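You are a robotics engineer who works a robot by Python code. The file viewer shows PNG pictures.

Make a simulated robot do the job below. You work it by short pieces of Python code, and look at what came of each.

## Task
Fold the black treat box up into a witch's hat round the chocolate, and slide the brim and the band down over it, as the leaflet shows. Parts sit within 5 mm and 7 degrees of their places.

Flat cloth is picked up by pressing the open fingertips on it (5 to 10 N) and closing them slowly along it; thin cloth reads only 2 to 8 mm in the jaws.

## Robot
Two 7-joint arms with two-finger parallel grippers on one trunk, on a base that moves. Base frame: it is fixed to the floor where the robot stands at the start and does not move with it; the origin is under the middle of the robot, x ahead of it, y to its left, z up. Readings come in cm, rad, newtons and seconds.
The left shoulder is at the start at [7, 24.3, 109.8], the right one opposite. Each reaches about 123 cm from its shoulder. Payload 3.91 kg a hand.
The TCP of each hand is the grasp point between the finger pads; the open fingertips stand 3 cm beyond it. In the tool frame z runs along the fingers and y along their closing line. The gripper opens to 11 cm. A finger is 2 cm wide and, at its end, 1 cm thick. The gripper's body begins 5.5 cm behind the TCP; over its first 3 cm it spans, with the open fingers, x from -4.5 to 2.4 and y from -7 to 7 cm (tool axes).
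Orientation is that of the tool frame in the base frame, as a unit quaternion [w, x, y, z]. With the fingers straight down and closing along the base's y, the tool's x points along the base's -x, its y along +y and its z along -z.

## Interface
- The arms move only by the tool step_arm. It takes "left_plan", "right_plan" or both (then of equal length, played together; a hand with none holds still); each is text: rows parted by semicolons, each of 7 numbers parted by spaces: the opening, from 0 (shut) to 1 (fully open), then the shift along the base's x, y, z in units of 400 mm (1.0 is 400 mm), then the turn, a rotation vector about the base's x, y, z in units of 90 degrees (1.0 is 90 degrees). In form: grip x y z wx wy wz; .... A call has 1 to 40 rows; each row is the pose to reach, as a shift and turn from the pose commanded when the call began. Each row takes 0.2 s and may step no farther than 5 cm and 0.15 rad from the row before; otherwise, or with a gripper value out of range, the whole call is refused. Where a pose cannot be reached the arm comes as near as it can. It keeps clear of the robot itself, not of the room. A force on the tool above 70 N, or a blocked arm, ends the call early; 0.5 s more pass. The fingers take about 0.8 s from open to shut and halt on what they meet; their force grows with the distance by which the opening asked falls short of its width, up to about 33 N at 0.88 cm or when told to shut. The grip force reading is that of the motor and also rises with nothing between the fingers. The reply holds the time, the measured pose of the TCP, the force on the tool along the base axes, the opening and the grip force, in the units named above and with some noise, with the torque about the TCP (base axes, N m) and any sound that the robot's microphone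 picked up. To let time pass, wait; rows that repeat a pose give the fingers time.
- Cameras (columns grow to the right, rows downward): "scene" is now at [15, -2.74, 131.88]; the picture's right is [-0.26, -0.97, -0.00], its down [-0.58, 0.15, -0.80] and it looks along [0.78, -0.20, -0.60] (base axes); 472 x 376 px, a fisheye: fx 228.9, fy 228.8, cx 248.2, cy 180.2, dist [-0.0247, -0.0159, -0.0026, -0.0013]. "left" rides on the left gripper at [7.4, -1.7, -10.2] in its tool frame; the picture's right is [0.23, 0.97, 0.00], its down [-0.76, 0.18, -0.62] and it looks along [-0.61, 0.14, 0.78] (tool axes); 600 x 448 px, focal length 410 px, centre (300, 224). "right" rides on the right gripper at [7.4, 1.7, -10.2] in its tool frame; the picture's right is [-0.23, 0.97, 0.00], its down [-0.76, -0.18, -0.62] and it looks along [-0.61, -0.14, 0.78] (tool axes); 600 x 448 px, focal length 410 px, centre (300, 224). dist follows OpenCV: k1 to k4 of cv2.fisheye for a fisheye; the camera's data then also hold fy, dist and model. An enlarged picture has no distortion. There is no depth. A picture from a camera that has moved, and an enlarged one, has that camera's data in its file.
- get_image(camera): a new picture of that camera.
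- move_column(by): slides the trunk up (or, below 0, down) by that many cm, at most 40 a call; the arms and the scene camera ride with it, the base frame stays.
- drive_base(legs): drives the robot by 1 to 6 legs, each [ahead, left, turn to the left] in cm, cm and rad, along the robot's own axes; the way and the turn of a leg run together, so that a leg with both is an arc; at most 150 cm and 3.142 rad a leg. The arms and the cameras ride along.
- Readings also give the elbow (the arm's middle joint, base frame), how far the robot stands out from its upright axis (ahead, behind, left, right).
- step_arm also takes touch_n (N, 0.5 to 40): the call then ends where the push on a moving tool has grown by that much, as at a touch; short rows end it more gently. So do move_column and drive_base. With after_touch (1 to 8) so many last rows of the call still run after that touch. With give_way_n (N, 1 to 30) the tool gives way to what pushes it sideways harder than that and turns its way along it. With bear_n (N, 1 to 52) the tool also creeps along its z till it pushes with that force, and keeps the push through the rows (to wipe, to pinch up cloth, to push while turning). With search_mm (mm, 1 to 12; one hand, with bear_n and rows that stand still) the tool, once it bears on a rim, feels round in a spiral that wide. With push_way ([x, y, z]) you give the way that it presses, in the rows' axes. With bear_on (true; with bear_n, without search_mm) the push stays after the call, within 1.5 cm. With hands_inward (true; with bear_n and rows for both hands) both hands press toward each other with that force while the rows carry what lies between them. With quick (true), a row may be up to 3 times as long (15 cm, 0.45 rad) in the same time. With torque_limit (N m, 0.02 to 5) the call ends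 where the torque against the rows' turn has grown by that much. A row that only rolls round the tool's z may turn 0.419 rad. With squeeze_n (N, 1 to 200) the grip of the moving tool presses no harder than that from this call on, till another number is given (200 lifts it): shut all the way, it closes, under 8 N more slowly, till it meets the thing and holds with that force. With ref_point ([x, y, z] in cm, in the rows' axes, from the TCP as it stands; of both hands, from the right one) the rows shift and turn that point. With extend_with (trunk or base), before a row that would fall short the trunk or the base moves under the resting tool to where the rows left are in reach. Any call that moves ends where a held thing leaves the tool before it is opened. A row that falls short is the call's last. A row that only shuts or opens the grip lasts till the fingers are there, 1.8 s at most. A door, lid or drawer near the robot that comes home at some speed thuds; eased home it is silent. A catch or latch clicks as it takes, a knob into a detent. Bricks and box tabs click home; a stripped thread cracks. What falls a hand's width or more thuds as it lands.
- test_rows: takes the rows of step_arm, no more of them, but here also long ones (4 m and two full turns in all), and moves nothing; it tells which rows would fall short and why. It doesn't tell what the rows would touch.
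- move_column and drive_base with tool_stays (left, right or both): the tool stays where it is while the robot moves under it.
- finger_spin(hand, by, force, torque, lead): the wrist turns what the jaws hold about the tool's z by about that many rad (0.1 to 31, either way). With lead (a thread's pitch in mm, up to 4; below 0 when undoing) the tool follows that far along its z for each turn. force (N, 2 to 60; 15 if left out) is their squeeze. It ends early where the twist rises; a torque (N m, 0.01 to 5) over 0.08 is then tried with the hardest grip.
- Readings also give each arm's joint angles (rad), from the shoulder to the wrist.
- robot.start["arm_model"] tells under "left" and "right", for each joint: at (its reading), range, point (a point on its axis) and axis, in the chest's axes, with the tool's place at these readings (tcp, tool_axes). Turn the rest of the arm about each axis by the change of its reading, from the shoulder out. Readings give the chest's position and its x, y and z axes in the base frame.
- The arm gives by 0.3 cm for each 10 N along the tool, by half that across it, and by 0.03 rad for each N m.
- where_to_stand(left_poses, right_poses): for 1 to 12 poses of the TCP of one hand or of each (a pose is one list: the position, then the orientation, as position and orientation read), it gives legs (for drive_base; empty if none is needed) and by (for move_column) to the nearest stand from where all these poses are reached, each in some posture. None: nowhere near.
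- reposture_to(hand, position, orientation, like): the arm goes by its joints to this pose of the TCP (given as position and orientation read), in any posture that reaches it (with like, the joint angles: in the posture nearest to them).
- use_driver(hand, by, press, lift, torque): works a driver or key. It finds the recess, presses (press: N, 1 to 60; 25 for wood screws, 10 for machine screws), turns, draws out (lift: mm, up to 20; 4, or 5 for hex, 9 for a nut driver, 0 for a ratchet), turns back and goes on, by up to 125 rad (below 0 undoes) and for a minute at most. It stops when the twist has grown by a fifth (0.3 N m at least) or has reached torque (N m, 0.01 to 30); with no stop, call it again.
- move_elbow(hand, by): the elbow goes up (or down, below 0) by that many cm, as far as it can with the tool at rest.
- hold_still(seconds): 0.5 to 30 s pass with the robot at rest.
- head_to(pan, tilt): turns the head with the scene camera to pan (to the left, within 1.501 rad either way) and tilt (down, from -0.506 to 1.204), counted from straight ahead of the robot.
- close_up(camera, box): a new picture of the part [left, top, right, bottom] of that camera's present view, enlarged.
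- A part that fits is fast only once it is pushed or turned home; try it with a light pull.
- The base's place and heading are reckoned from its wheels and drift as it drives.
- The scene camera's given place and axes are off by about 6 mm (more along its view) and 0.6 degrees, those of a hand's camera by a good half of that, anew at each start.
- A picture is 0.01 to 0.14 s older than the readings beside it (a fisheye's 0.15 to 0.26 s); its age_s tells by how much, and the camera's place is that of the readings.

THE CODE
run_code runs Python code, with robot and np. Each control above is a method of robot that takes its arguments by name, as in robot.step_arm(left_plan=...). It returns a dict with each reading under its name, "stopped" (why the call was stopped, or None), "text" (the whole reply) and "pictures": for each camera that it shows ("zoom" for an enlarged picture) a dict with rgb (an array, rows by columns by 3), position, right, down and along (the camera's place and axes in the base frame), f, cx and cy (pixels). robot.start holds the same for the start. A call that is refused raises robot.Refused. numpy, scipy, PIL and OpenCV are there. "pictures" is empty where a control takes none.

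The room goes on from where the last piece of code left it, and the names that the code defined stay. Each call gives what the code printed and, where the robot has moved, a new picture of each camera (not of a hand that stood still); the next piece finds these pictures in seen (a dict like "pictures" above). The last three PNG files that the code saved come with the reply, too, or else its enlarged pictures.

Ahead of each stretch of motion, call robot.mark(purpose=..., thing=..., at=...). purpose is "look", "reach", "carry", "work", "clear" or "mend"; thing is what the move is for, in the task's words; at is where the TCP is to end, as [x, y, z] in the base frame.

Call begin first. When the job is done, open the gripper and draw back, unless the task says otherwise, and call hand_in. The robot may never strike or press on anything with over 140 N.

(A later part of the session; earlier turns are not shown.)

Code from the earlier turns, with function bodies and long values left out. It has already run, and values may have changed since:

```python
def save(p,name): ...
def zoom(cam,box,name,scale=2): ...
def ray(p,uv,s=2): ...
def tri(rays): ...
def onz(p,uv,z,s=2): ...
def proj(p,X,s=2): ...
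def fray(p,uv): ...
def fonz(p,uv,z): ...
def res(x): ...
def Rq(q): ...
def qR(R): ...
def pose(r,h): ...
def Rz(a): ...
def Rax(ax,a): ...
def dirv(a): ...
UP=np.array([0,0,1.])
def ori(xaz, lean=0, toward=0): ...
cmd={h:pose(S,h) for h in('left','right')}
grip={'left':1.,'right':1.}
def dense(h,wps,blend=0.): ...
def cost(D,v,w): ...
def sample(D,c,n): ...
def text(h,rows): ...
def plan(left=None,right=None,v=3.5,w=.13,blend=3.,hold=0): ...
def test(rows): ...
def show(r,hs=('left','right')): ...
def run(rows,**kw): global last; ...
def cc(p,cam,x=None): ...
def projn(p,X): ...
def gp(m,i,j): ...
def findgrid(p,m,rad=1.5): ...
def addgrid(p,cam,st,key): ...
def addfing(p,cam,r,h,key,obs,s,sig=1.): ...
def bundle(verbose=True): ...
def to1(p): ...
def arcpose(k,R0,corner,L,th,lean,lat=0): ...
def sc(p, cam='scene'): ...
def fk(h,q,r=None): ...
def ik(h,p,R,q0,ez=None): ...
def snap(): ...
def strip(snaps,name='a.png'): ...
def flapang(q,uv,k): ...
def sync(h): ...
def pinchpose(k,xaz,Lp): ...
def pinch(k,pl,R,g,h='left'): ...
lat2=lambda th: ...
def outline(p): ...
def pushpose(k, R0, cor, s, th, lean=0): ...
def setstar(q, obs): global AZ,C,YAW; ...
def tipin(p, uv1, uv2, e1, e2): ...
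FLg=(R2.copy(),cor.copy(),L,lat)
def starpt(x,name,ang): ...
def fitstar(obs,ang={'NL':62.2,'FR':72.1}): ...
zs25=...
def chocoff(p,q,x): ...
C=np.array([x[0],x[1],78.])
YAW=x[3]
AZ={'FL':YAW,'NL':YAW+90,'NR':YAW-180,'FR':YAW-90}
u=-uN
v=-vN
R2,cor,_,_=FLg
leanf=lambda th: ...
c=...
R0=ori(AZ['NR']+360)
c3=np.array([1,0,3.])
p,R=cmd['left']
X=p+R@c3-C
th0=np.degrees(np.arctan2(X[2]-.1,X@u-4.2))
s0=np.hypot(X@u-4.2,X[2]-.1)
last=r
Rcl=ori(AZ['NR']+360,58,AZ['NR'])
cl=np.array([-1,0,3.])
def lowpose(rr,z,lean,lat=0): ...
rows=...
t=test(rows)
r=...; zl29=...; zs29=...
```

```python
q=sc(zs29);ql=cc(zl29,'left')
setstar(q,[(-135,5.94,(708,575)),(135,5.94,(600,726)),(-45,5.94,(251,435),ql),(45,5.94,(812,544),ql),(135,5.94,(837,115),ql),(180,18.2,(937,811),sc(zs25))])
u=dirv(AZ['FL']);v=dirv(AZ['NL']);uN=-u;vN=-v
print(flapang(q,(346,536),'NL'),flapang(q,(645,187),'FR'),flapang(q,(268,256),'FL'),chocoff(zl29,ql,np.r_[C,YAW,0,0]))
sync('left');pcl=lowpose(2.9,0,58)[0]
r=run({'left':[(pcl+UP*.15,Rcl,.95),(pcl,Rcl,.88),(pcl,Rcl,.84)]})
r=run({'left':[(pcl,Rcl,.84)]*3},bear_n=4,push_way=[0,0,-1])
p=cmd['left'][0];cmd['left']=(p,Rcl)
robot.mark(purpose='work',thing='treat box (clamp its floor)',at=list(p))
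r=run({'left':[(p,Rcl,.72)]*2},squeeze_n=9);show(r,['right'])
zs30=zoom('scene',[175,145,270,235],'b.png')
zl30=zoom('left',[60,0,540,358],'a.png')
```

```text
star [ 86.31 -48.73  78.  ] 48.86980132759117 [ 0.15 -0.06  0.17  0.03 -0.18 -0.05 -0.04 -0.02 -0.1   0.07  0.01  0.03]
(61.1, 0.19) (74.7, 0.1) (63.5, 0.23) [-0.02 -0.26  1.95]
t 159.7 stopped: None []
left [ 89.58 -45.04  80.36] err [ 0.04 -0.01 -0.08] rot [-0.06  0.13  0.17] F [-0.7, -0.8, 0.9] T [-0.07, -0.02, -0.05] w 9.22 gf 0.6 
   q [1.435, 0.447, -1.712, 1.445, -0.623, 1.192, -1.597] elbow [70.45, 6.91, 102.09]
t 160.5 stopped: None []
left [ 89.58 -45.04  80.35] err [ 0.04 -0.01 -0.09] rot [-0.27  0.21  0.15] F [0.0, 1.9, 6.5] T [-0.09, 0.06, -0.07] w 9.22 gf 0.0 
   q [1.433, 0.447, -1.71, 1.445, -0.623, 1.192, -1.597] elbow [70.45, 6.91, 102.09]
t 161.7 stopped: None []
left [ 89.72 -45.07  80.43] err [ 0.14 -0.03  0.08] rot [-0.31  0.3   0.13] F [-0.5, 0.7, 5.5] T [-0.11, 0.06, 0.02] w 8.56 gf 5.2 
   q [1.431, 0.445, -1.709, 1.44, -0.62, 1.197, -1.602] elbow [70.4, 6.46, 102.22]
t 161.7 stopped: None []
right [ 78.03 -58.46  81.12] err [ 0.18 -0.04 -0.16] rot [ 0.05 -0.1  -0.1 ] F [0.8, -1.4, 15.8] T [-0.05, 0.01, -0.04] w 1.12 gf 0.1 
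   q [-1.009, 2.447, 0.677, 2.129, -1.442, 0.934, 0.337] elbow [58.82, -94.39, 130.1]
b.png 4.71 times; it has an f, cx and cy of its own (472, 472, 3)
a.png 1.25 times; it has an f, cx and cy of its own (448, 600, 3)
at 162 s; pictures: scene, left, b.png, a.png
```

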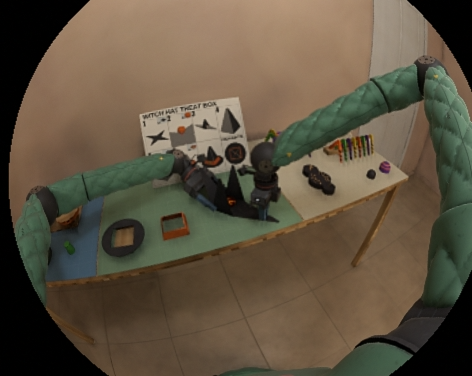

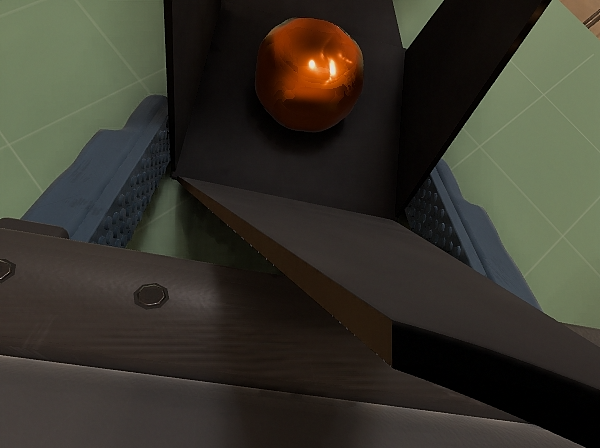

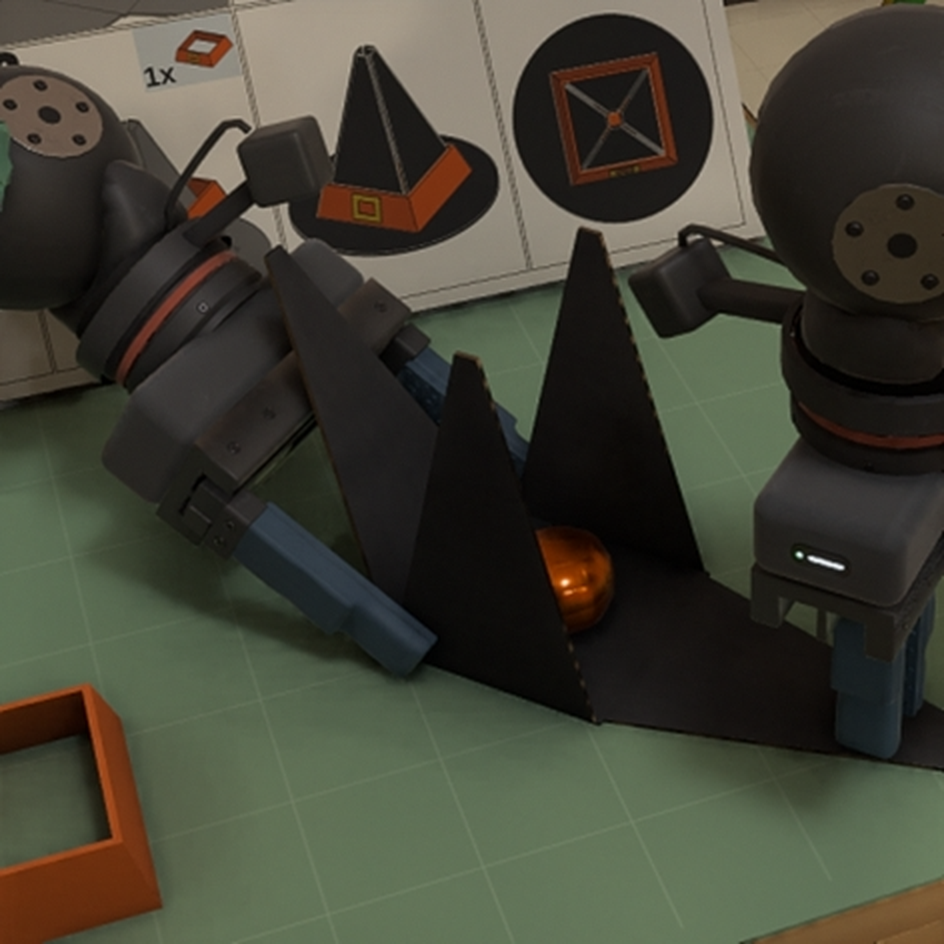

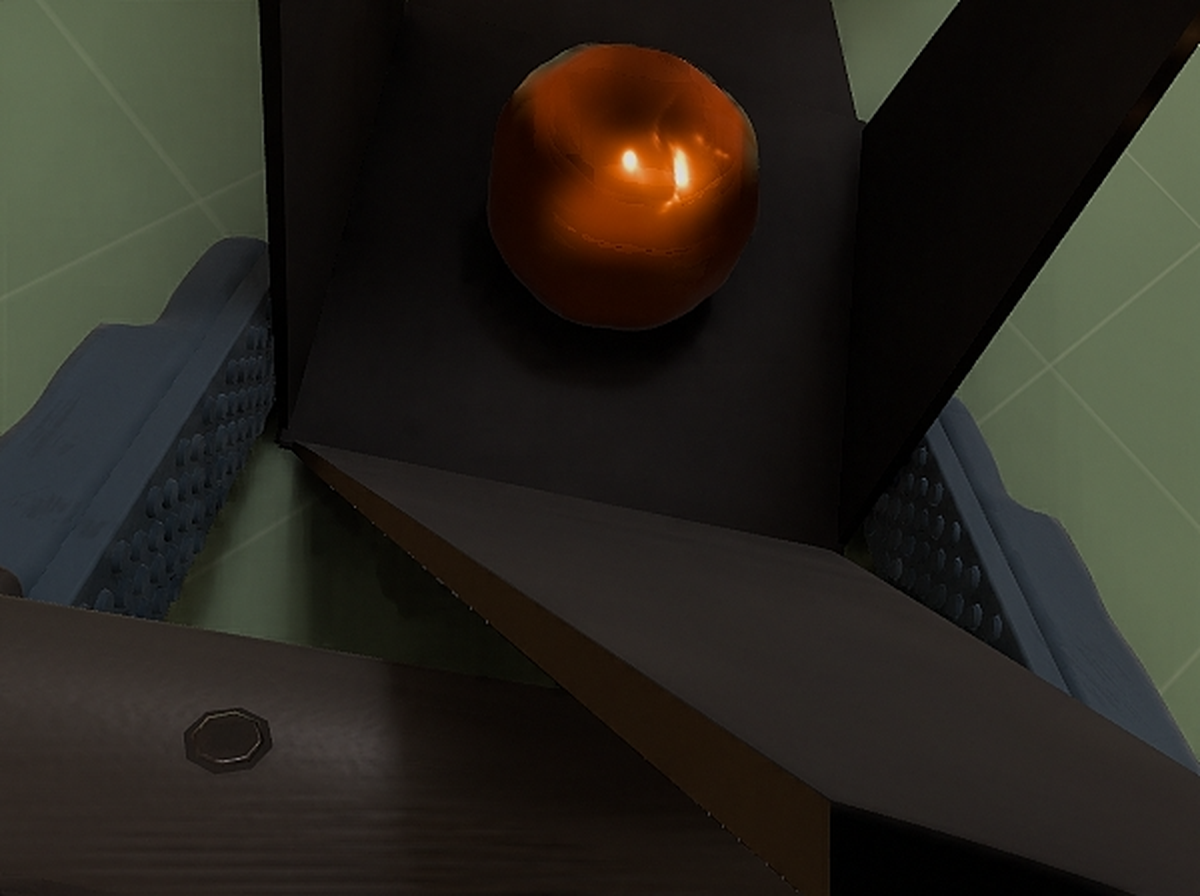

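```python
q=sc(zs30);print(flapang(q,(468,355),'NL'),flapang(q,(590,230),'FR'))
Rp=ori(AZ['FL']);pr=C+uN*15.5+UP*3.12+vN*.03
p,R=pose(last,'right');cmd['right']=(p-UP*.42,R)
robot.mark(purpose='reach',thing='fourth flap of the treat box',at=list(pr))
r=run({'right':[(p+UP*.3,Rp,.1),(p+UP*.6+uN*.8,Rp,.3),(pr+UP*.7-uN*.8,Rp,.34),(pr+UP*.6,Rp,.34),(pr+UP*.25,Rp,.34),(pr,Rp,.34)]})
pL,RL=cmd['left'];pivot=pL+RL@cl
def tilt(a):
    R=Rax(np.cross(uN,UP),a)@RL;return pivot+UP*(.28*min(1,a/3))-R@cl,R,.68
robot.mark(purpose='work',thing='treat box (tip it to raise the last flap)',at=list(tilt(4.5)[0]))
r=run({'left':[tilt(a) for a in(0,1,2.3,3.6,4.5)]},squeeze_n=14);show(r,['right'])
zs31=zoom('scene',[190,155,290,240],'b.png')
zr31=zoom('right',[180,60,460,269],'a.png')
```

```text
(91.6, 0.1) (90.9, 0.08)
t 163.2 stopped: None []
right [ 75.93 -60.37  81.05] err [-0.21  0.06 -0.07] rot [-0.09  0.21  0.26] F [-0.4, -0.6, -0.6] T [0.02, -0.01, -0.02] w 3.72 gf 0.0 
   q [-0.979, 2.405, 0.642, 2.176, -1.47, 0.93, 0.347] elbow [57.05, -96.24, 130.08]
t 164.5 stopped: None []
left [ 89.91 -44.72  80.4 ] err [ 0.21  0.18 -0.06] rot [0.03 0.06 0.3 ] F [-0.6, 0.3, -1.1] T [0.0, -0.04, 0.0] w 8.47 gf 12.0 
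   q [1.398, 0.449, -1.677, 1.422, -0.576, 1.222, -1.627] elbow [70.03, 7.08, 100.32]
t 164.5 stopped: None []
right [ 75.93 -60.37  81.07] err [-0.21  0.06 -0.05] rot [-0.05  0.1   0.31] F [0.2, -0.1, 0.3] T [-0.04, 0.0, -0.01] w 3.72 gf 0.0 
   q [-0.979, 2.403, 0.642, 2.178, -1.47, 0.93, 0.349] elbow [57.11, -96.47, 130.14]
b.png 4.51 times; it has an f, cx and cy of its own (472, 472, 3)
a.png 2.14 times; it has an f, cx and cy of its own (448, 600, 3)
at 165 s; pictures: scene, right, left, b.png, a.png
```

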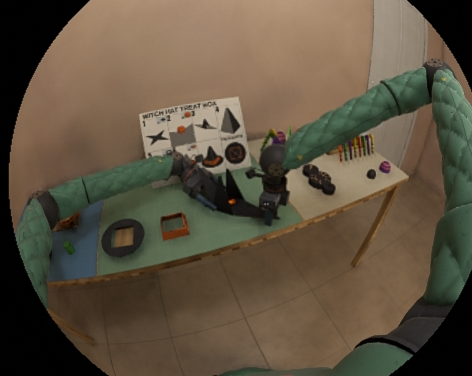

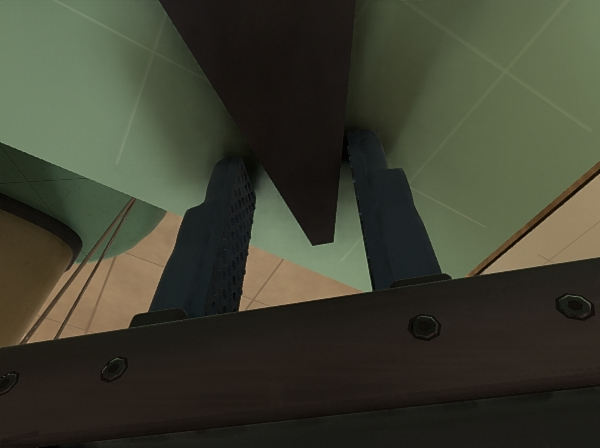

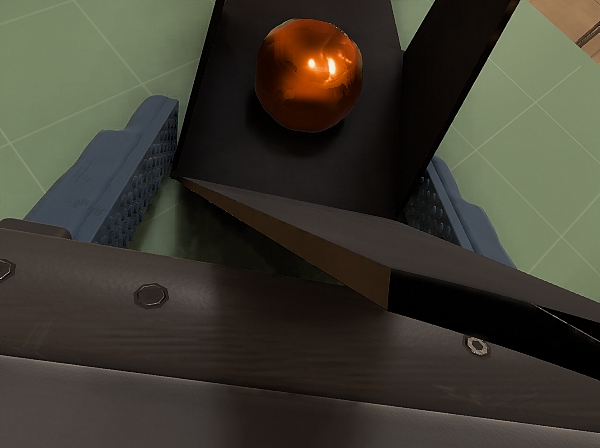

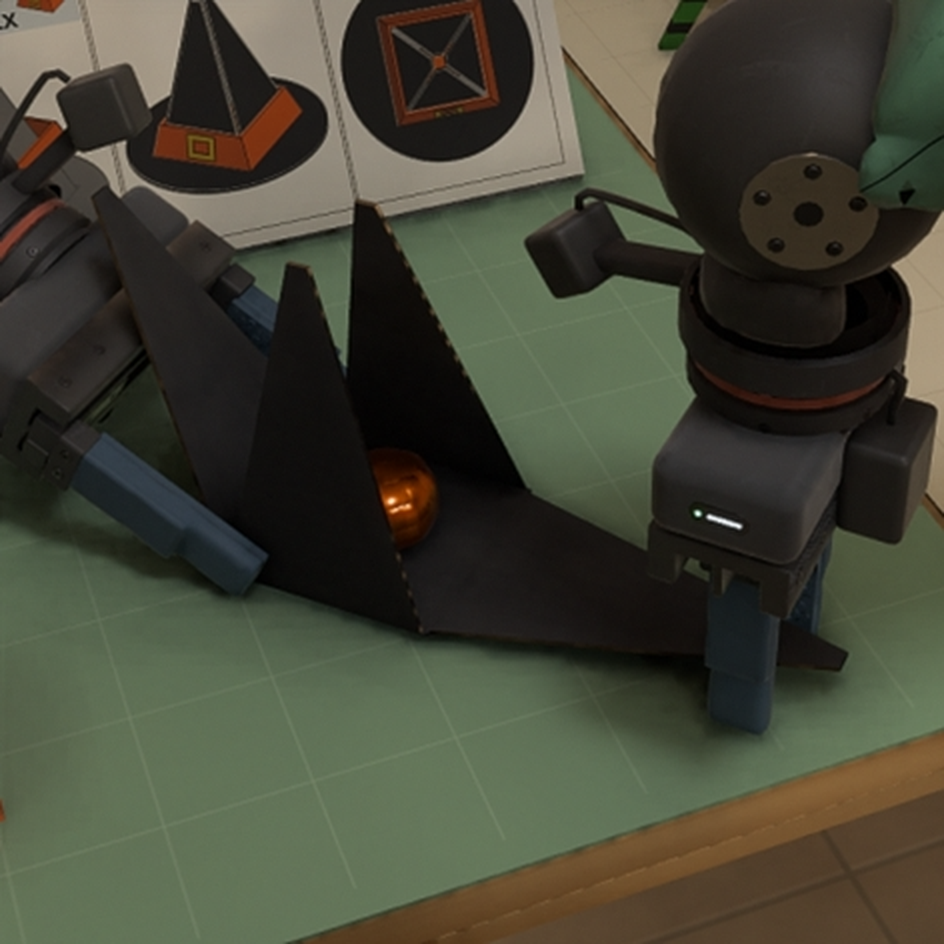

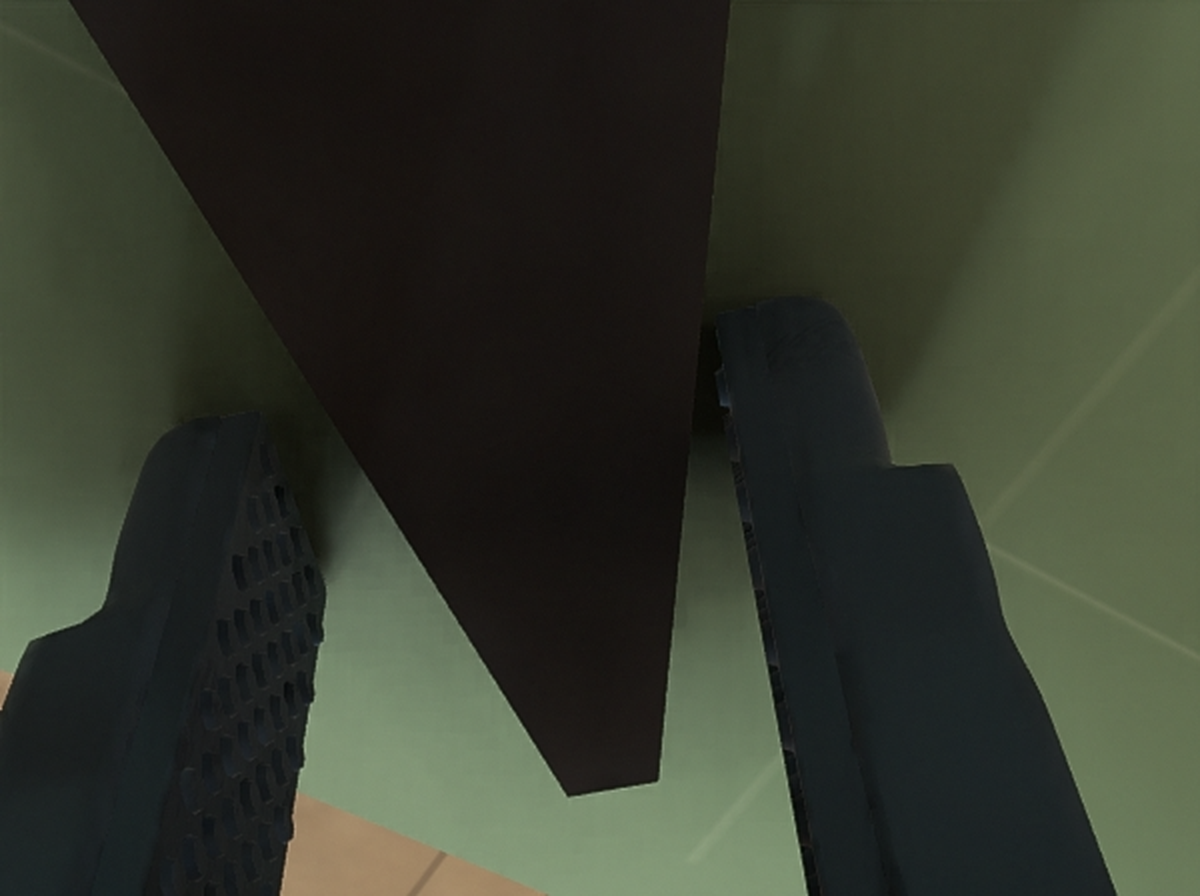

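```python
q=sc(zs31);qr=cc(zr31,'right');T_,e=tri([ray(q,(844,661)),ray(qr,(613,789))]);print(T_,e,(T_-C)@uN,(T_-C)@vN)
p,R=pose(last,'right');a=onz(qr,(613,789),T_[2])-C
f=np.array([onz(qr,uv,(p+R@[1,0,3])[2]) for uv in[(261,409),(715,314)]])-C;dl=a@vN-np.mean(f@vN);print(a@uN,f@uN,dl)
sync('right');p=cmd['right'][0]+vN*dl+UP*.05
r=run({'right':[(p,Rp,.3),(p,Rp,0.),(p,Rp,0.)]},squeeze_n=8)
r=run({'left':[tilt(a) for a in(3.6,2.3,1.2,.5)]},squeeze_n=11);show(r,['right'])
zs32=zoom('scene',[190,155,290,240],'b.png')
zr32=zoom('right',[180,60,460,269],'a.png')
zl32=zoom('left',[60,0,540,358],'c.png')
```

```text
[ 74.49 -62.56  79.45] [0.02, 0.02] 18.18486769418529 0.19023581858124242
18.164300349616752 [14.49 14.46] 0.34716718926439505
t 166.2 stopped: None []
right [ 76.3  -60.71  81.16] err [ 0.11 -0.11  0.04] rot [0.1  0.05 0.26] F [0.7, 0.1, 0.7] T [-0.01, -0.08, 0.05] w 2.58 gf 8.1 
   q [-0.977, 2.4, 0.641, 2.171, -1.468, 0.929, 0.337] elbow [56.58, -96.8, 130.33]
t 167.4 stopped: None []
left [ 89.61 -44.88  80.37] err [ 0.02  0.14 -0.01] rot [-0.34  0.13  0.32] F [0.7, -0.5, 4.5] T [-0.16, 0.11, -0.1] w 8.47 gf 12.2 
   q [1.424, 0.45, -1.7, 1.447, -0.623, 1.194, -1.597] elbow [70.23, 7.01, 101.91]
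t 167.4 stopped: None []
right [ 76.3  -60.72  81.15] err [ 0.11 -0.12  0.03] rot [0.06 0.15 0.26] F [0.2, -0.7, 0.0] T [-0.03, 0.04, 0.03] w 2.58 gf 7.5 
   q [-0.979, 2.4, 0.639, 2.171, -1.468, 0.929, 0.339] elbow [56.87, -96.66, 130.06]
b.png 4.51 times; it has an f, cx and cy of its own (472, 472, 3)
a.png 2.14 times; it has an f, cx and cy of its own (448, 600, 3)
c.png 1.25 times; it has an f, cx and cy of its own (448, 600, 3)
at 167 s; pictures: scene, right, left, b.png, a.png, c.png
```

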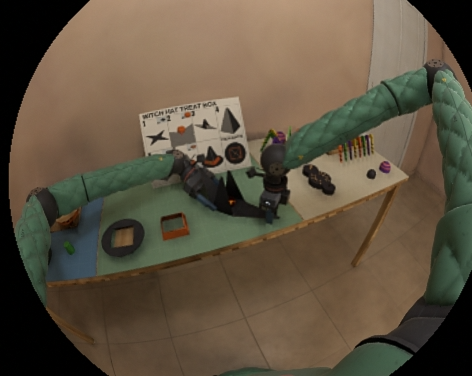

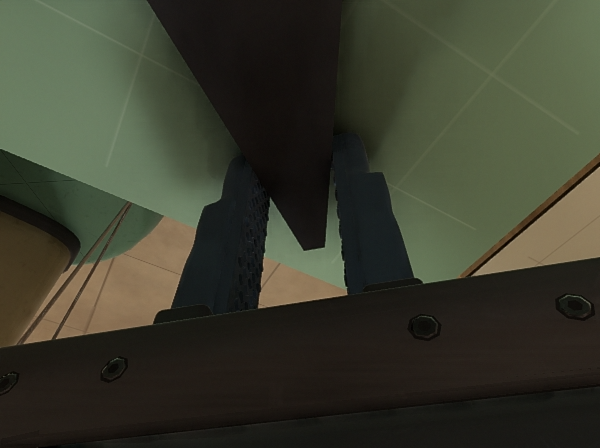

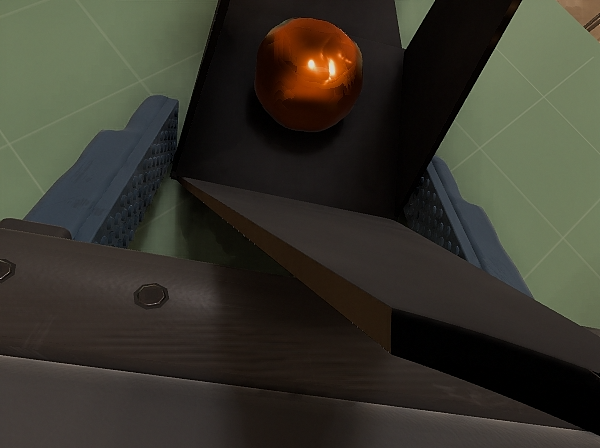

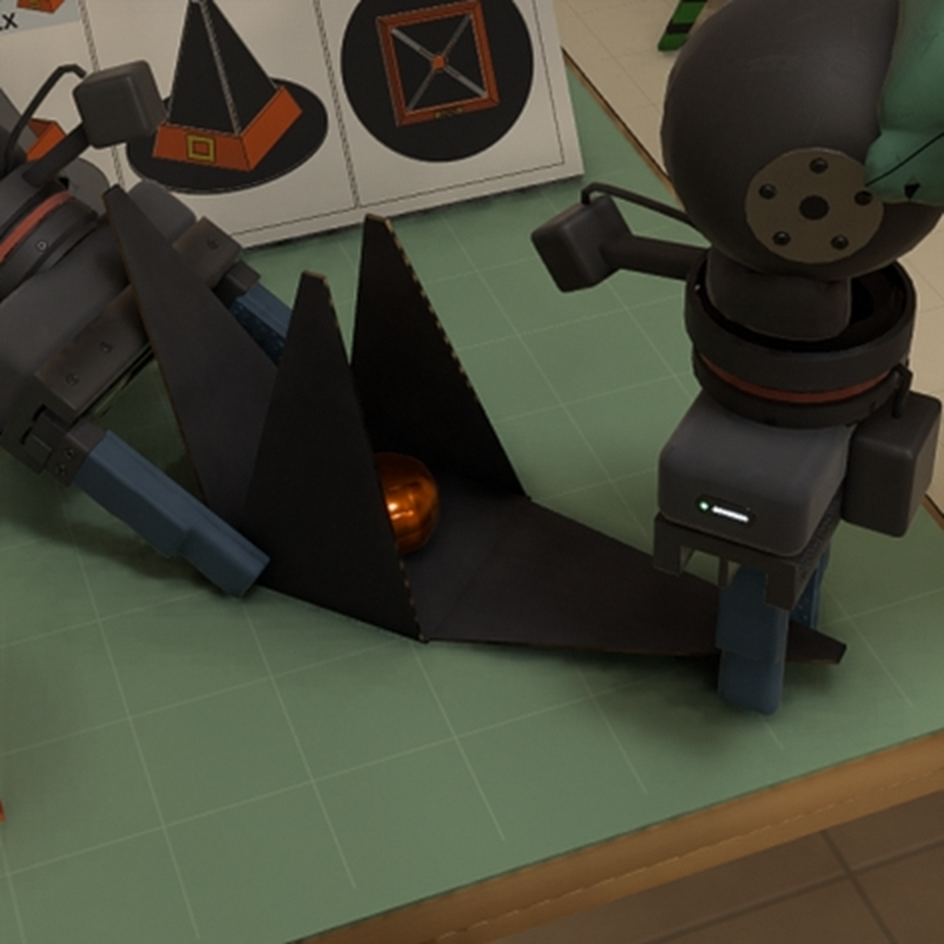

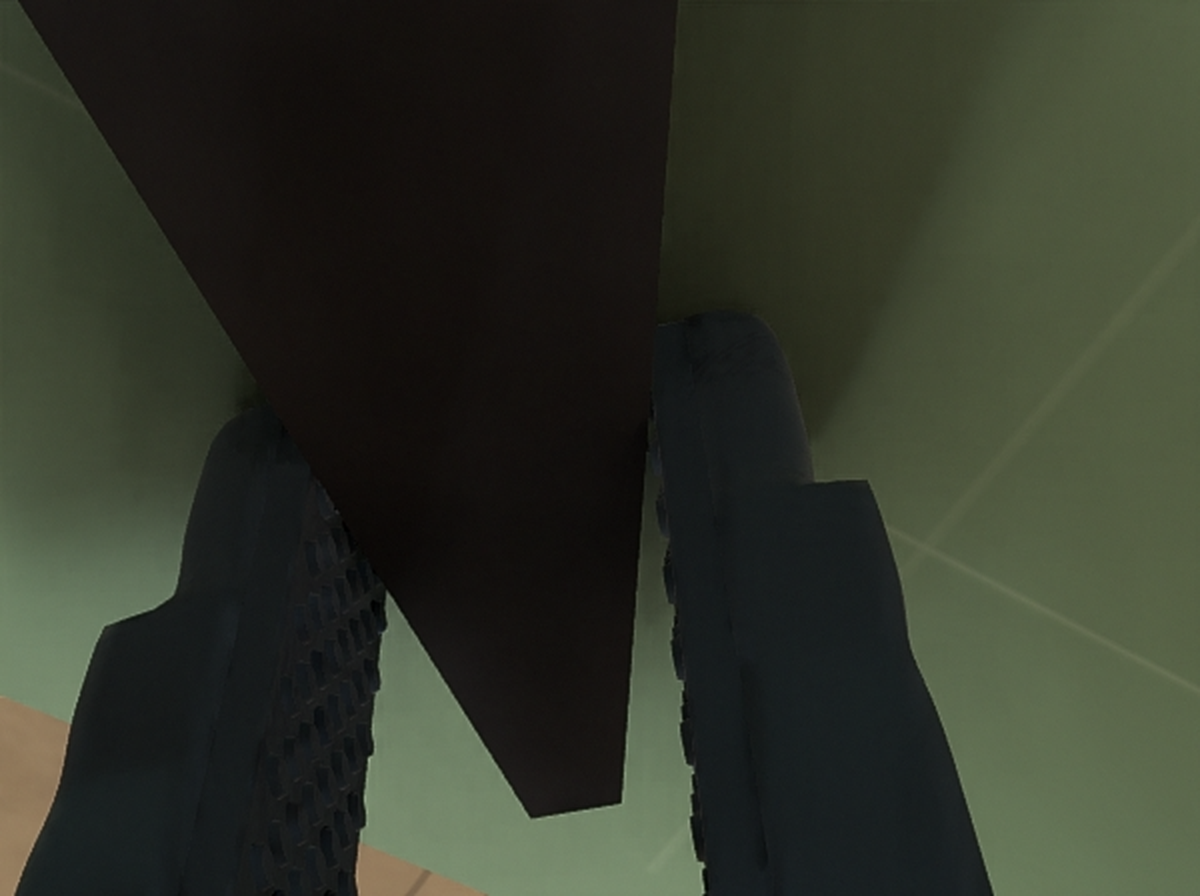

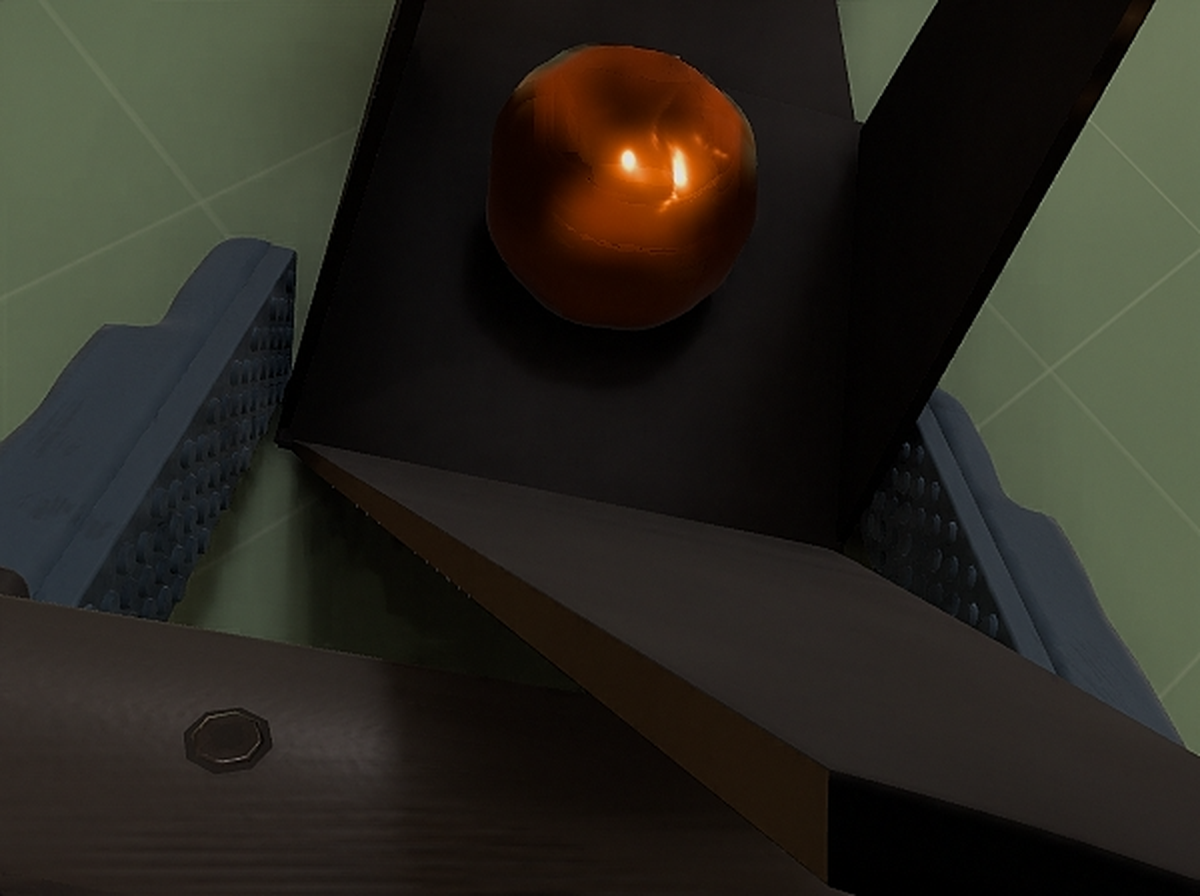

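```python
q=sc(zs32);ql=cc(zl32,'left')
setstar(q,[(-135,5.94,(531,495)),(135,5.94,(424,640)),(-45,5.94,(276,441),ql),(45,5.94,(840,553),ql),(135,5.94,(865,122),ql)])
u=dirv(AZ['FL']);v=dirv(AZ['NL']);uN=-u;vN=-v
print(flapang(q,(313,273),'NL'),flapang(q,(376,215),'FR'),flapang(q,(112,189),'FL'),tri([ray(q,(842,654)),ray(cc(zr32,'right'),(576,810))]))
sync('right');corN=np.array([1,0,1.9]);X=cmd['right'][0]+Rp@corN-C;LN=np.hypot(X@uN-4.2,X[2]-.05);latN=X@vN;print(LN,latN)
leanf=lambda th:np.interp(th,[7,50,98],[0,0,-30])
arc=[arcpose('NR',Rp,corN,LN+np.interp(th,[7,60],[0,.12]),th,leanf(th),np.interp(th,[7,90],[latN,0.05])) for th in range(10,99,4)]
def holdpose(rp,z,lean=90):
    # palm's lower edge at rp from the middle, tool axis at height z there
    R=ori(AZ['FL'],lean,AZ['FL']);return C+uN*rp+UP*(z-2.4)-R@np.array([-2.4,0,-5.5]),R
test(plan(right=arc,v=4,w=.14,blend=0))
test(plan(right=arc+[holdpose(11,8)]+[holdpose(3,8)],v=4.5,w=.14,blend=0))
qq=np.array(last['right_joint angles'])
for ln in(30,45,55,65,75,90):
    P_,R_=pushpose('NR',Rp,c3,9,98,-ln);qq,e,el=ik('right',P_,R_,qq);print(ln,qq,e,el)
for q0 in([-1,2.2,.7,2.2,-.8,-.8,-.5],[1.5,1.,-1.6,2.1,-1.5,.8,.2],[1.5,1.,-1.6,2.1,-.5,-.5,-.5]):
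    print(ik('right',*holdpose(3,8),np.array(q0)))
```

```text
star [ 86.57 -48.88  78.  ] 48.569714854862255 [ 0.09 -0.    0.16 -0.04 -0.07 -0.1  -0.04  0.07 -0.14  0.07]
(94.8, 0.1) (102.8, 0.04) (63.9, 0.2) (array([ 74.57, -62.56,  79.76]), [0.02, 0.02])
10.541582622937055 0.12804400416132428
8 rows: every row is in reach
17 rows: right hand would fall short: row 11, 12, 13, 14, 15, 16, 17 (row 11: joint 1, 5 at its end (1 is at the shoulder); short by 0.5 cm and 0.122 rad; another posture of the arm reaches the last pose; with extend_with the robot looks for a place from which the rows are in reach)
30 [-1.01  2.32  0.8   2.15 -1.68  0.6   0.48] 0.0 [ 55.08 -99.18 128.1 ]
45 [-1.14  2.18  0.89  2.21 -2.08  0.46  0.69] 0.0 [  52.19 -104.1   121.34]
55 [-1.14  2.16  0.82  2.23 -2.58  0.32  1.12] 0.0 [  51.27 -104.93  120.69]
65 [-1.14  2.12  0.81  2.23 -2.85  0.25  1.35] 2.98 [  49.75 -106.14  119.96]
75 [-1.14  2.07  0.82  2.23 -2.85  0.17  1.31] 7.49 [  47.55 -107.69  119.02]
90 [-1.14  1.99  0.85  2.22 -2.85  0.04  1.25] 14.23 [  44.14 -109.78  117.53]
(array([-1.14,  2.56,  0.47,  2.07, -1.07, -0.98, -0.33]), 0.21, array([ 64.06, -89.89, 125.66]))
(array([ 1.39,  0.95, -1.85,  2.07, -1.04, -0.45, -0.78]), 0.0, array([  54.41, -103.44,  102.53]))
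(array([ 1.35,  0.96, -1.79,  2.07, -1.02, -0.43, -0.82]), 0.0, array([  53.88, -103.64,  101.29]))
at 167 s; pictures: scene
```

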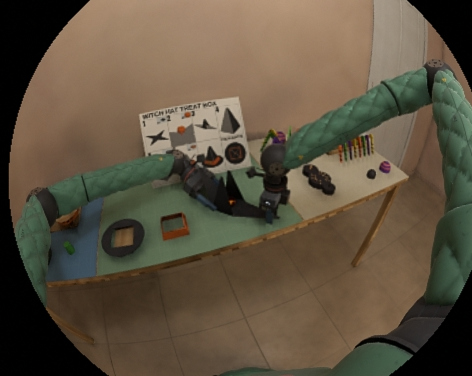

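```python
robot.mark(purpose='work',thing='fourth flap of the treat box',at=list(pushpose('NR',Rp,c3,10,110,-35)[0]))
r=run(plan(right=arc,v=1.1,blend=0));show(r,['left'])
zs33=zoom('scene',[185,140,290,235],'b.png')
zr33=zoom('right',[150,40,450,264],'a.png')
```

```text
t 171.2 stopped: stopped in row 14 (right hand): the held thing left the tool; the commanded pose is now the measured one []
right [ 81.75 -54.57  90.01] err [-1.82 -2.2   0.18] rot [-7.75  6.63  0.43] F [0.1, -0.3, 0.6] T [0.01, 0.03, 0.02] w 0.0 gf 26.3 
   q [-0.932, 2.356, 0.77, 2.161, -1.508, 0.754, 0.379] elbow [54.62, -98.2, 131.21]
t 171.2 stopped: stopped in row 14 (right hand): the held thing left the tool; the commanded pose is now the measured one []
left [ 89.79 -45.04  80.48] err [ 0.2  -0.02  0.1 ] rot [-0.09  0.18  0.03] F [0.7, -0.3, -0.1] T [0.01, 0.02, 0.02] w 8.47 gf 12.2 
   q [1.426, 0.45, -1.7, 1.445, -0.625, 1.196, -1.595] elbow [70.16, 6.99, 101.84]
b.png 4.31 times; it has an f, cx and cy of its own (472, 472, 3)
a.png 2.00 times; it has an f, cx and cy of its own (448, 600, 3)
at 171 s; pictures: scene, right, b.png, a.png
```

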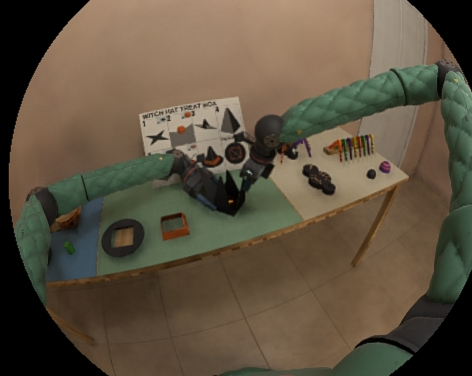

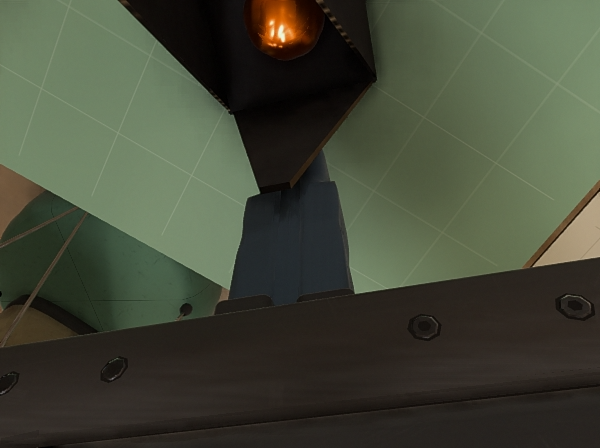

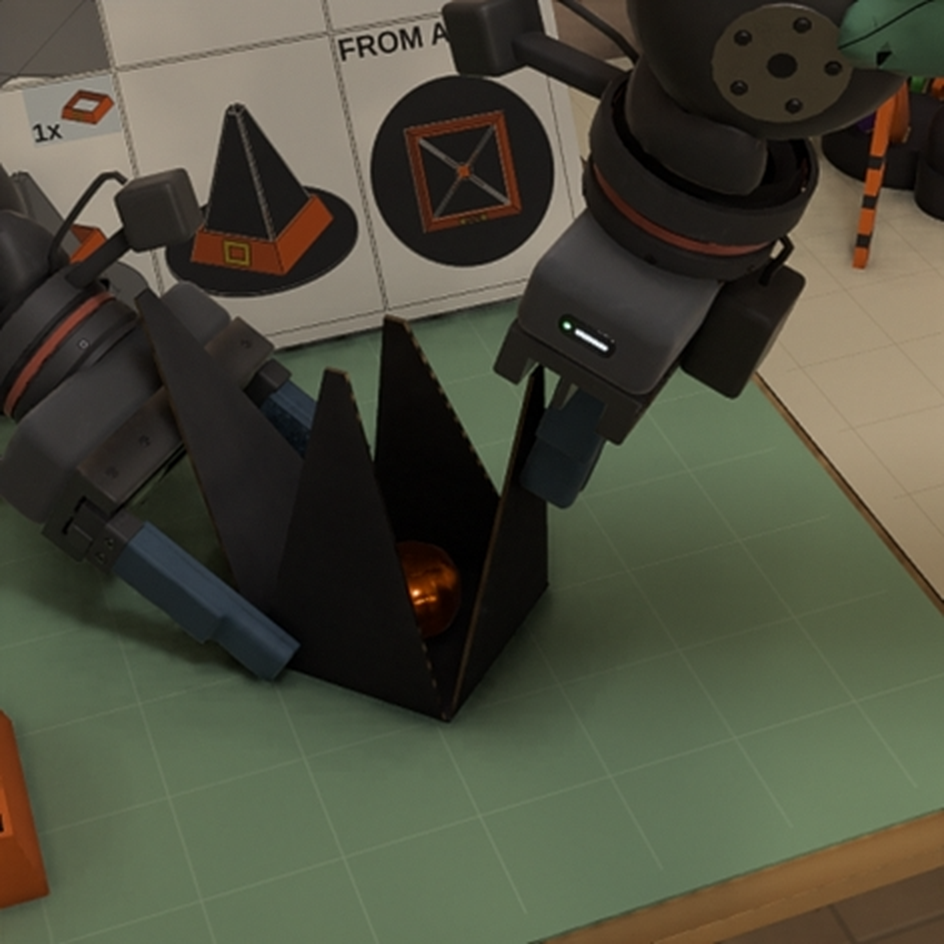

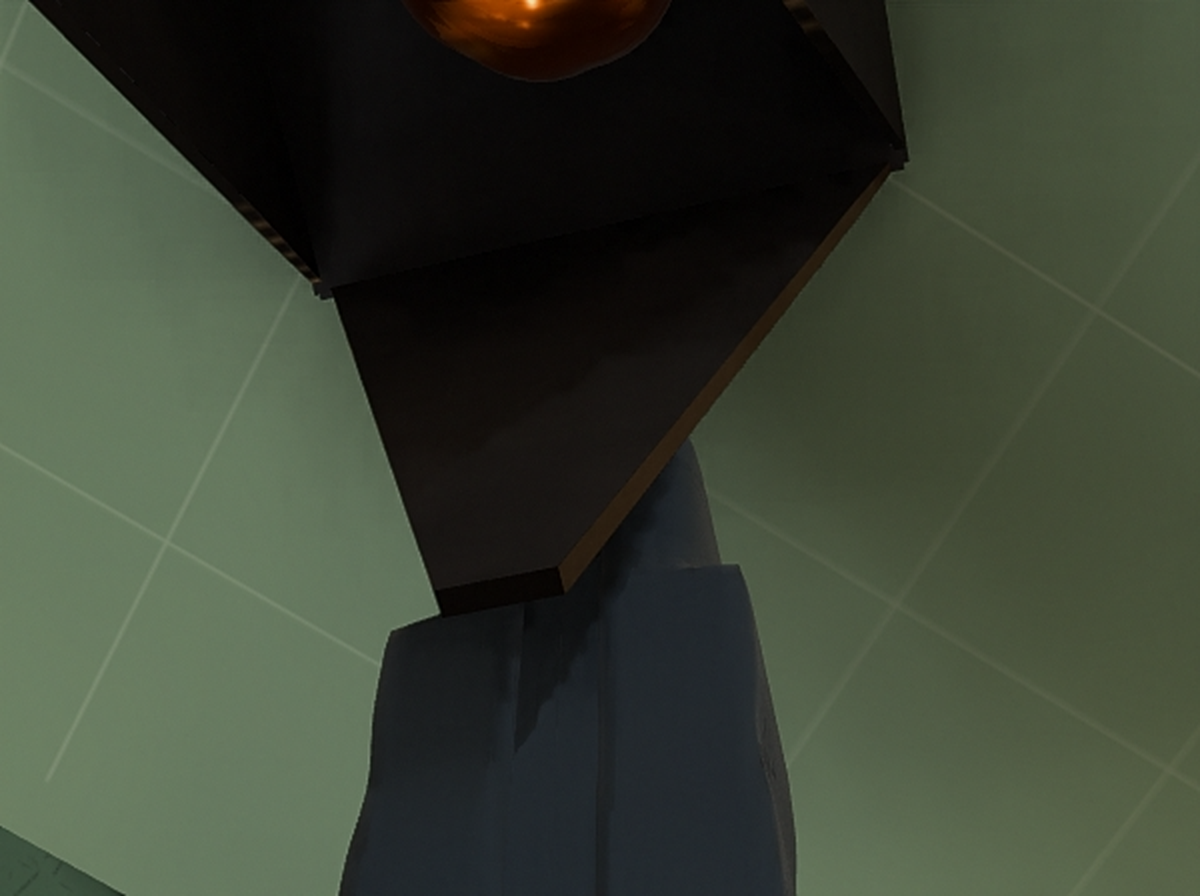

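```python
p,R=cmd['right'];X=p+R@c3-C;th0=np.degrees(np.arctan2(X[2]-.1,X@uN-4.2));s0=np.hypot(X@uN-4.2,X[2]-.1);print(th0,s0,X@vN)
rows=plan(right=[pushpose('NR',Rp,c3,np.interp(th,[th0,110],[s0,8.]),th,np.interp(th,[th0,110],[-20,-33])) for th in np.linspace(th0+2,110,6)],v=1.,blend=0)
t=test(rows)
r=run(rows)
r=robot.hold_still(seconds=5);last=r;print(r['left_mean force'],r['right_mean force'])
zs34=zoom('scene',[195,150,270,225],'b.png')
qq=np.array(r['right_joint angles'])
for rr,zz in((26,14),(32,14)):
    RA=ori(AZ['FL'],45,AZ['FL']);PA=C+uN*rr+UP*zz
    qa,e,el=ik('right',PA,RA,qq);print('A',qa,e,el)
    RB=ori(AZ['FL'],90,AZ['FL']);PB=C+uN*20+UP*12
    for q0,ez in(([1.4,1.,-1.8,2.2,-1.,-.45,-.8],102),([1.4,1.,-1.8,2.2,2.,.45,2.3],102)):
        qb,e,el=ik('right',PB,RB,np.array(q0),ez);print('B',qb,e,el)
        for t_ in np.linspace(0,1,7):
            P_,R_,pts=fk('right',qa+(qb-qa)*t_);print('   ',P_,R_[:,2],pts[3])
```

```text
82.15577425907202 9.51516000712661 0.1345880283845531
7 rows: every row is in reach
t 173.0 stopped: None []
right [ 83.78 -51.92  87.62] err [-0.13 -0.01 -0.  ] rot [-0.05  0.12 -0.05] F [-1.1, -0.9, 0.2] T [-0.01, 0.0, 0.0] w 0.0 gf 25.7 
   q [-1.021, 2.339, 0.789, 2.166, -1.812, 0.546, 0.595] elbow [55.95, -98.89, 128.1]
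[0.28, 0.22, 0.37] [-0.37, -0.16, 0.27]
b.png 6.10 times; it has an f, cx and cy of its own (472, 472, 3)
A [-0.94  1.63  0.81  2.43 -1.71  0.68  0.1 ] 0.0 [  27.13 -115.34  111.06]
B [ 0.7   1.44 -1.13  2.34 -1.61 -0.24 -0.33] 0.0 [  28.96 -114.65  102.59]
    [ 69.37 -68.37  92.  ] [ 0.47  0.53 -0.71] [  27.13 -115.34  111.06]
    [ 69.93 -68.74  91.51] [ 0.51  0.6  -0.61] [  25.44 -115.53  110.12]
    [ 70.55 -68.65  91.06] [ 0.56  0.66 -0.5 ] [  24.42 -115.6   108.52]
    [ 71.24 -68.01  90.69] [ 0.6   0.71 -0.37] [  24.26 -115.54  106.59]
    [ 71.97 -66.87  90.39] [ 0.63  0.74 -0.24] [  25.03 -115.35  104.71]
    [ 72.69 -65.39  90.17] [ 0.65  0.75 -0.11] [  26.67 -115.04  103.27]
    [ 73.34 -63.88  90.  ] [ 0.66  0.75 -0.  ] [  28.96 -114.65  102.59]
B [ 0.7   1.44 -1.13  2.34  1.53  0.24  2.82] 0.0 [  28.96 -114.65  102.58]
    [ 69.37 -68.37  92.  ] [ 0.47  0.53 -0.71] [  27.13 -115.34  111.06]
    [ 65.28 -65.85  91.73] [ 0.27  0.75 -0.6 ] [  25.44 -115.53  110.12]
    [ 63.79 -63.88  93.83] [ 0.2   0.91 -0.35] [  24.42 -115.6   108.52]
    [ 65.01 -63.27  96.11] [ 0.27  0.96 -0.08] [  24.26 -115.54  106.59]
    [ 67.98 -63.74  96.57] [0.42 0.9  0.09] [  25.03 -115.34  104.71]
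    [ 71.21 -64.23  94.36] [0.57 0.81 0.11] [  26.67 -115.04  103.26]
    [ 73.34 -63.88  90.  ] [ 0.66  0.75 -0.  ] [  28.96 -114.65  102.58]
A [-1.01  1.44  0.94  2.46 -1.61  0.79 -0.09] 0.0 [  18.52 -115.54  105.6 ]
B [ 0.7   1.44 -1.13  2.34 -1.61 -0.24 -0.33] 0.0 [  28.96 -114.65  102.59]
    [ 65.4  -72.87  92.  ] [ 0.47  0.53 -0.71] [  18.52 -115.54  105.6 ]
    [ 67.2  -70.56  91.35] [ 0.51  0.63 -0.59] [  19.81 -115.41  103.8 ]
    [ 68.86 -68.34  90.94] [ 0.55  0.7  -0.46] [  21.48 -115.25  102.45]
    [ 70.31 -66.39  90.68] [ 0.58  0.74 -0.33] [  23.4  -115.08  101.62]
    [ 71.55 -64.88  90.47] [ 0.61  0.76 -0.21] [  25.39 -114.91  101.37]
    [ 72.55 -63.99  90.26] [ 0.63  0.77 -0.1 ] [  27.3  -114.76  101.71]
    [ 73.34 -63.88  90.  ] [ 0.66  0.75 -0.  ] [  28.96 -114.65  102.59]
B [ 0.7   1.44 -1.13  2.34  1.53  0.24  2.82] 0.0 [  28.96 -114.65  102.58]
    [ 65.4  -72.87  92.  ] [ 0.47  0.53 -0.71] [  18.52 -115.54  105.6 ]
    [ 62.28 -66.99  92.57] [ 0.25  0.81 -0.52] [  19.81 -115.41  103.8 ]
    [ 61.59 -63.32  95.47] [ 0.17  0.96 -0.22] [  21.48 -115.25  102.45]
    [ 63.6  -62.01  97.99] [0.23 0.97 0.05] [  23.39 -115.08  101.62]
    [ 67.32 -62.25  98.1 ] [0.39 0.9  0.19] [  25.39 -114.91  101.37]
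    [ 71.09 -63.06  95.17] [0.56 0.81 0.16] [  27.29 -114.76  101.71]
    [ 73.34 -63.88  90.  ] [ 0.66  0.75 -0.  ] [  28.96 -114.65  102.58]
at 178 s; pictures: scene, right, b.png
```

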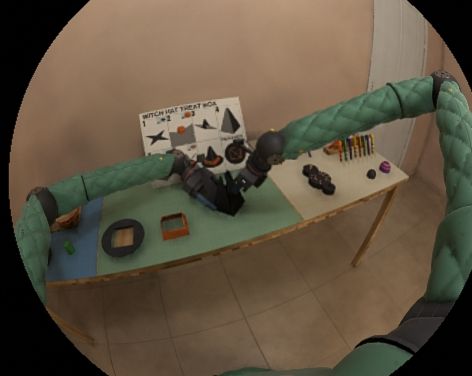

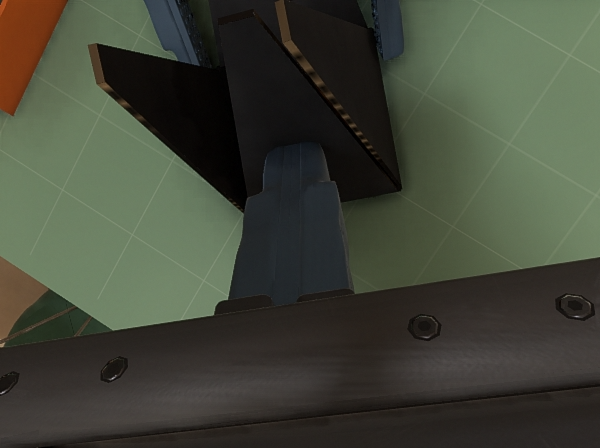

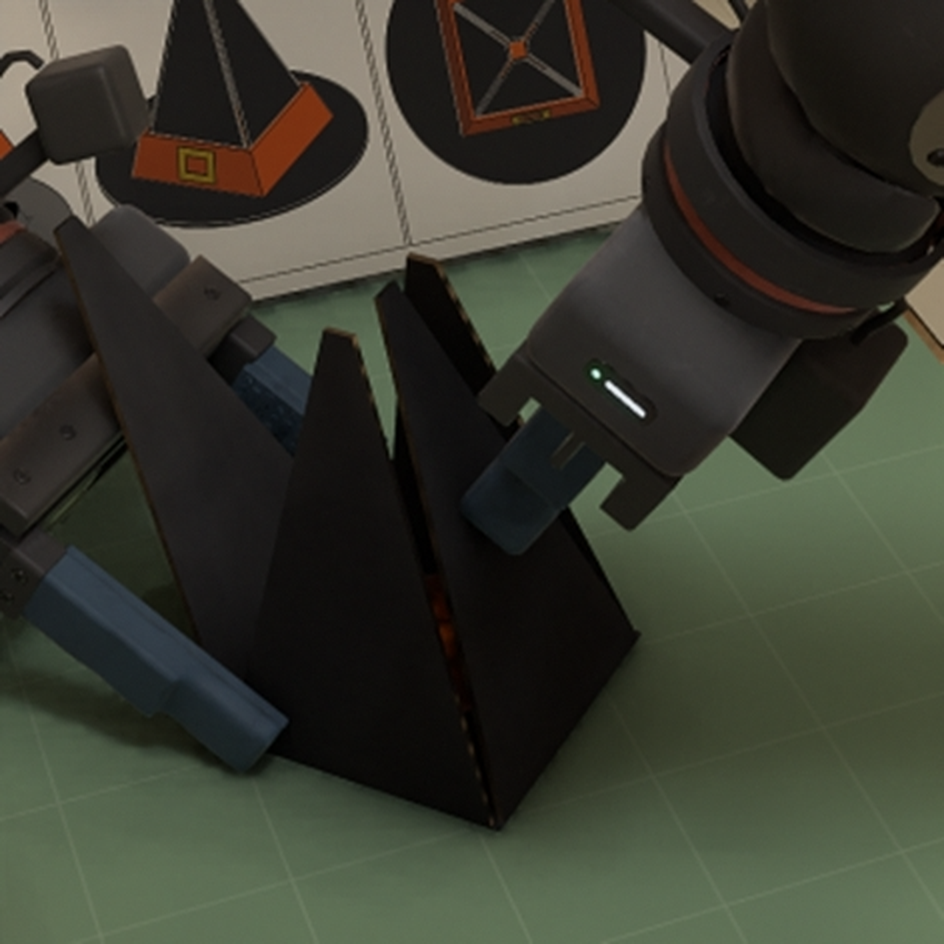

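```python
RA=ori(AZ['FL'],45,AZ['FL']);PA=C+uN*22+UP*12
rows=plan(right=[(*pushpose('NR',Rp,c3,8,85,-36),0.),(*pushpose('NR',Rp,c3,8.5,60,-40),0.1),(PA,RA,1.)],v=2.5,blend=2);t=test(rows)
if 'every row' in t['text']:
    robot.mark(purpose='clear',thing='fourth flap of the treat box',at=list(PA))
    r=run(rows,squeeze_n=200)
    RB=ori(AZ['FL'],90,AZ['FL']);PB=C+uN*15+UP*10.5
    qb,e,el=ik('right',PB,RB,np.array([1.1,1.3,-1.5,2.3,-1.4,-.3,-.5]),104);print(qb,e,el)
    qa=np.array(r['right_joint angles'])
    for t_ in np.linspace(0,1,7):
        P_,R_,pts=fk('right',qa+(qb-qa)*t_);print('   ',(P_-C)@uN,(P_-C)@vN,P_[2]-78,R_[:,2],R_[:,1])
    zs35=zoom('scene',[195,150,285,235],'b.png')
```

```text
10 rows: every row is in reach
t 180.6 stopped: None []
right [ 71.98 -65.36  89.98] err [-0.03  0.02 -0.02] rot [-0.01 -0.19  0.11] F [-1.0, -0.3, -0.7] T [-0.01, 0.0, -0.01] w 10.96 gf 0.1 
   q [-0.653, 1.88, 0.407, 2.423, -1.909, 0.447, 0.386] elbow [34.68, -113.11, 121.94]
[ 1.26  1.33 -1.72  2.29 -1.36 -0.34 -0.55] 0.0 [  36.69 -113.33  103.9 ]
    22.258173716423414 -0.8991985710907541 12.614294521637262 [ 0.47  0.53 -0.7 ] [ 0.75 -0.66  0.01]
    25.721550848056374 2.03833304847707 12.742186171034248 [ 0.54  0.58 -0.61] [ 0.72 -0.69 -0.02]
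    27.067429113788464 3.3982992607803184 12.332503164787653 [ 0.6   0.64 -0.48] [ 0.71 -0.71 -0.06]
    26.025338806933547 3.5040725089728757 11.644000235180272 [ 0.65  0.69 -0.32] [ 0.71 -0.7  -0.09]
    22.995694570821566 2.6678655564493337 11.054046824727493 [ 0.67  0.72 -0.17] [ 0.72 -0.69 -0.09]
    18.921709935498363 1.2703477769502294 10.717883317272992 [ 0.67  0.74 -0.06] [ 0.74 -0.67 -0.07]
    15.00003269114372 2.2117645471863725e-05 10.500023677492877 [ 0.66  0.75 -0.  ] [ 0.75 -0.66  0.  ]
b.png 5.06 times; it has an f, cx and cy of its own (472, 472, 3)
at 181 s; pictures: scene, right, b.png
```

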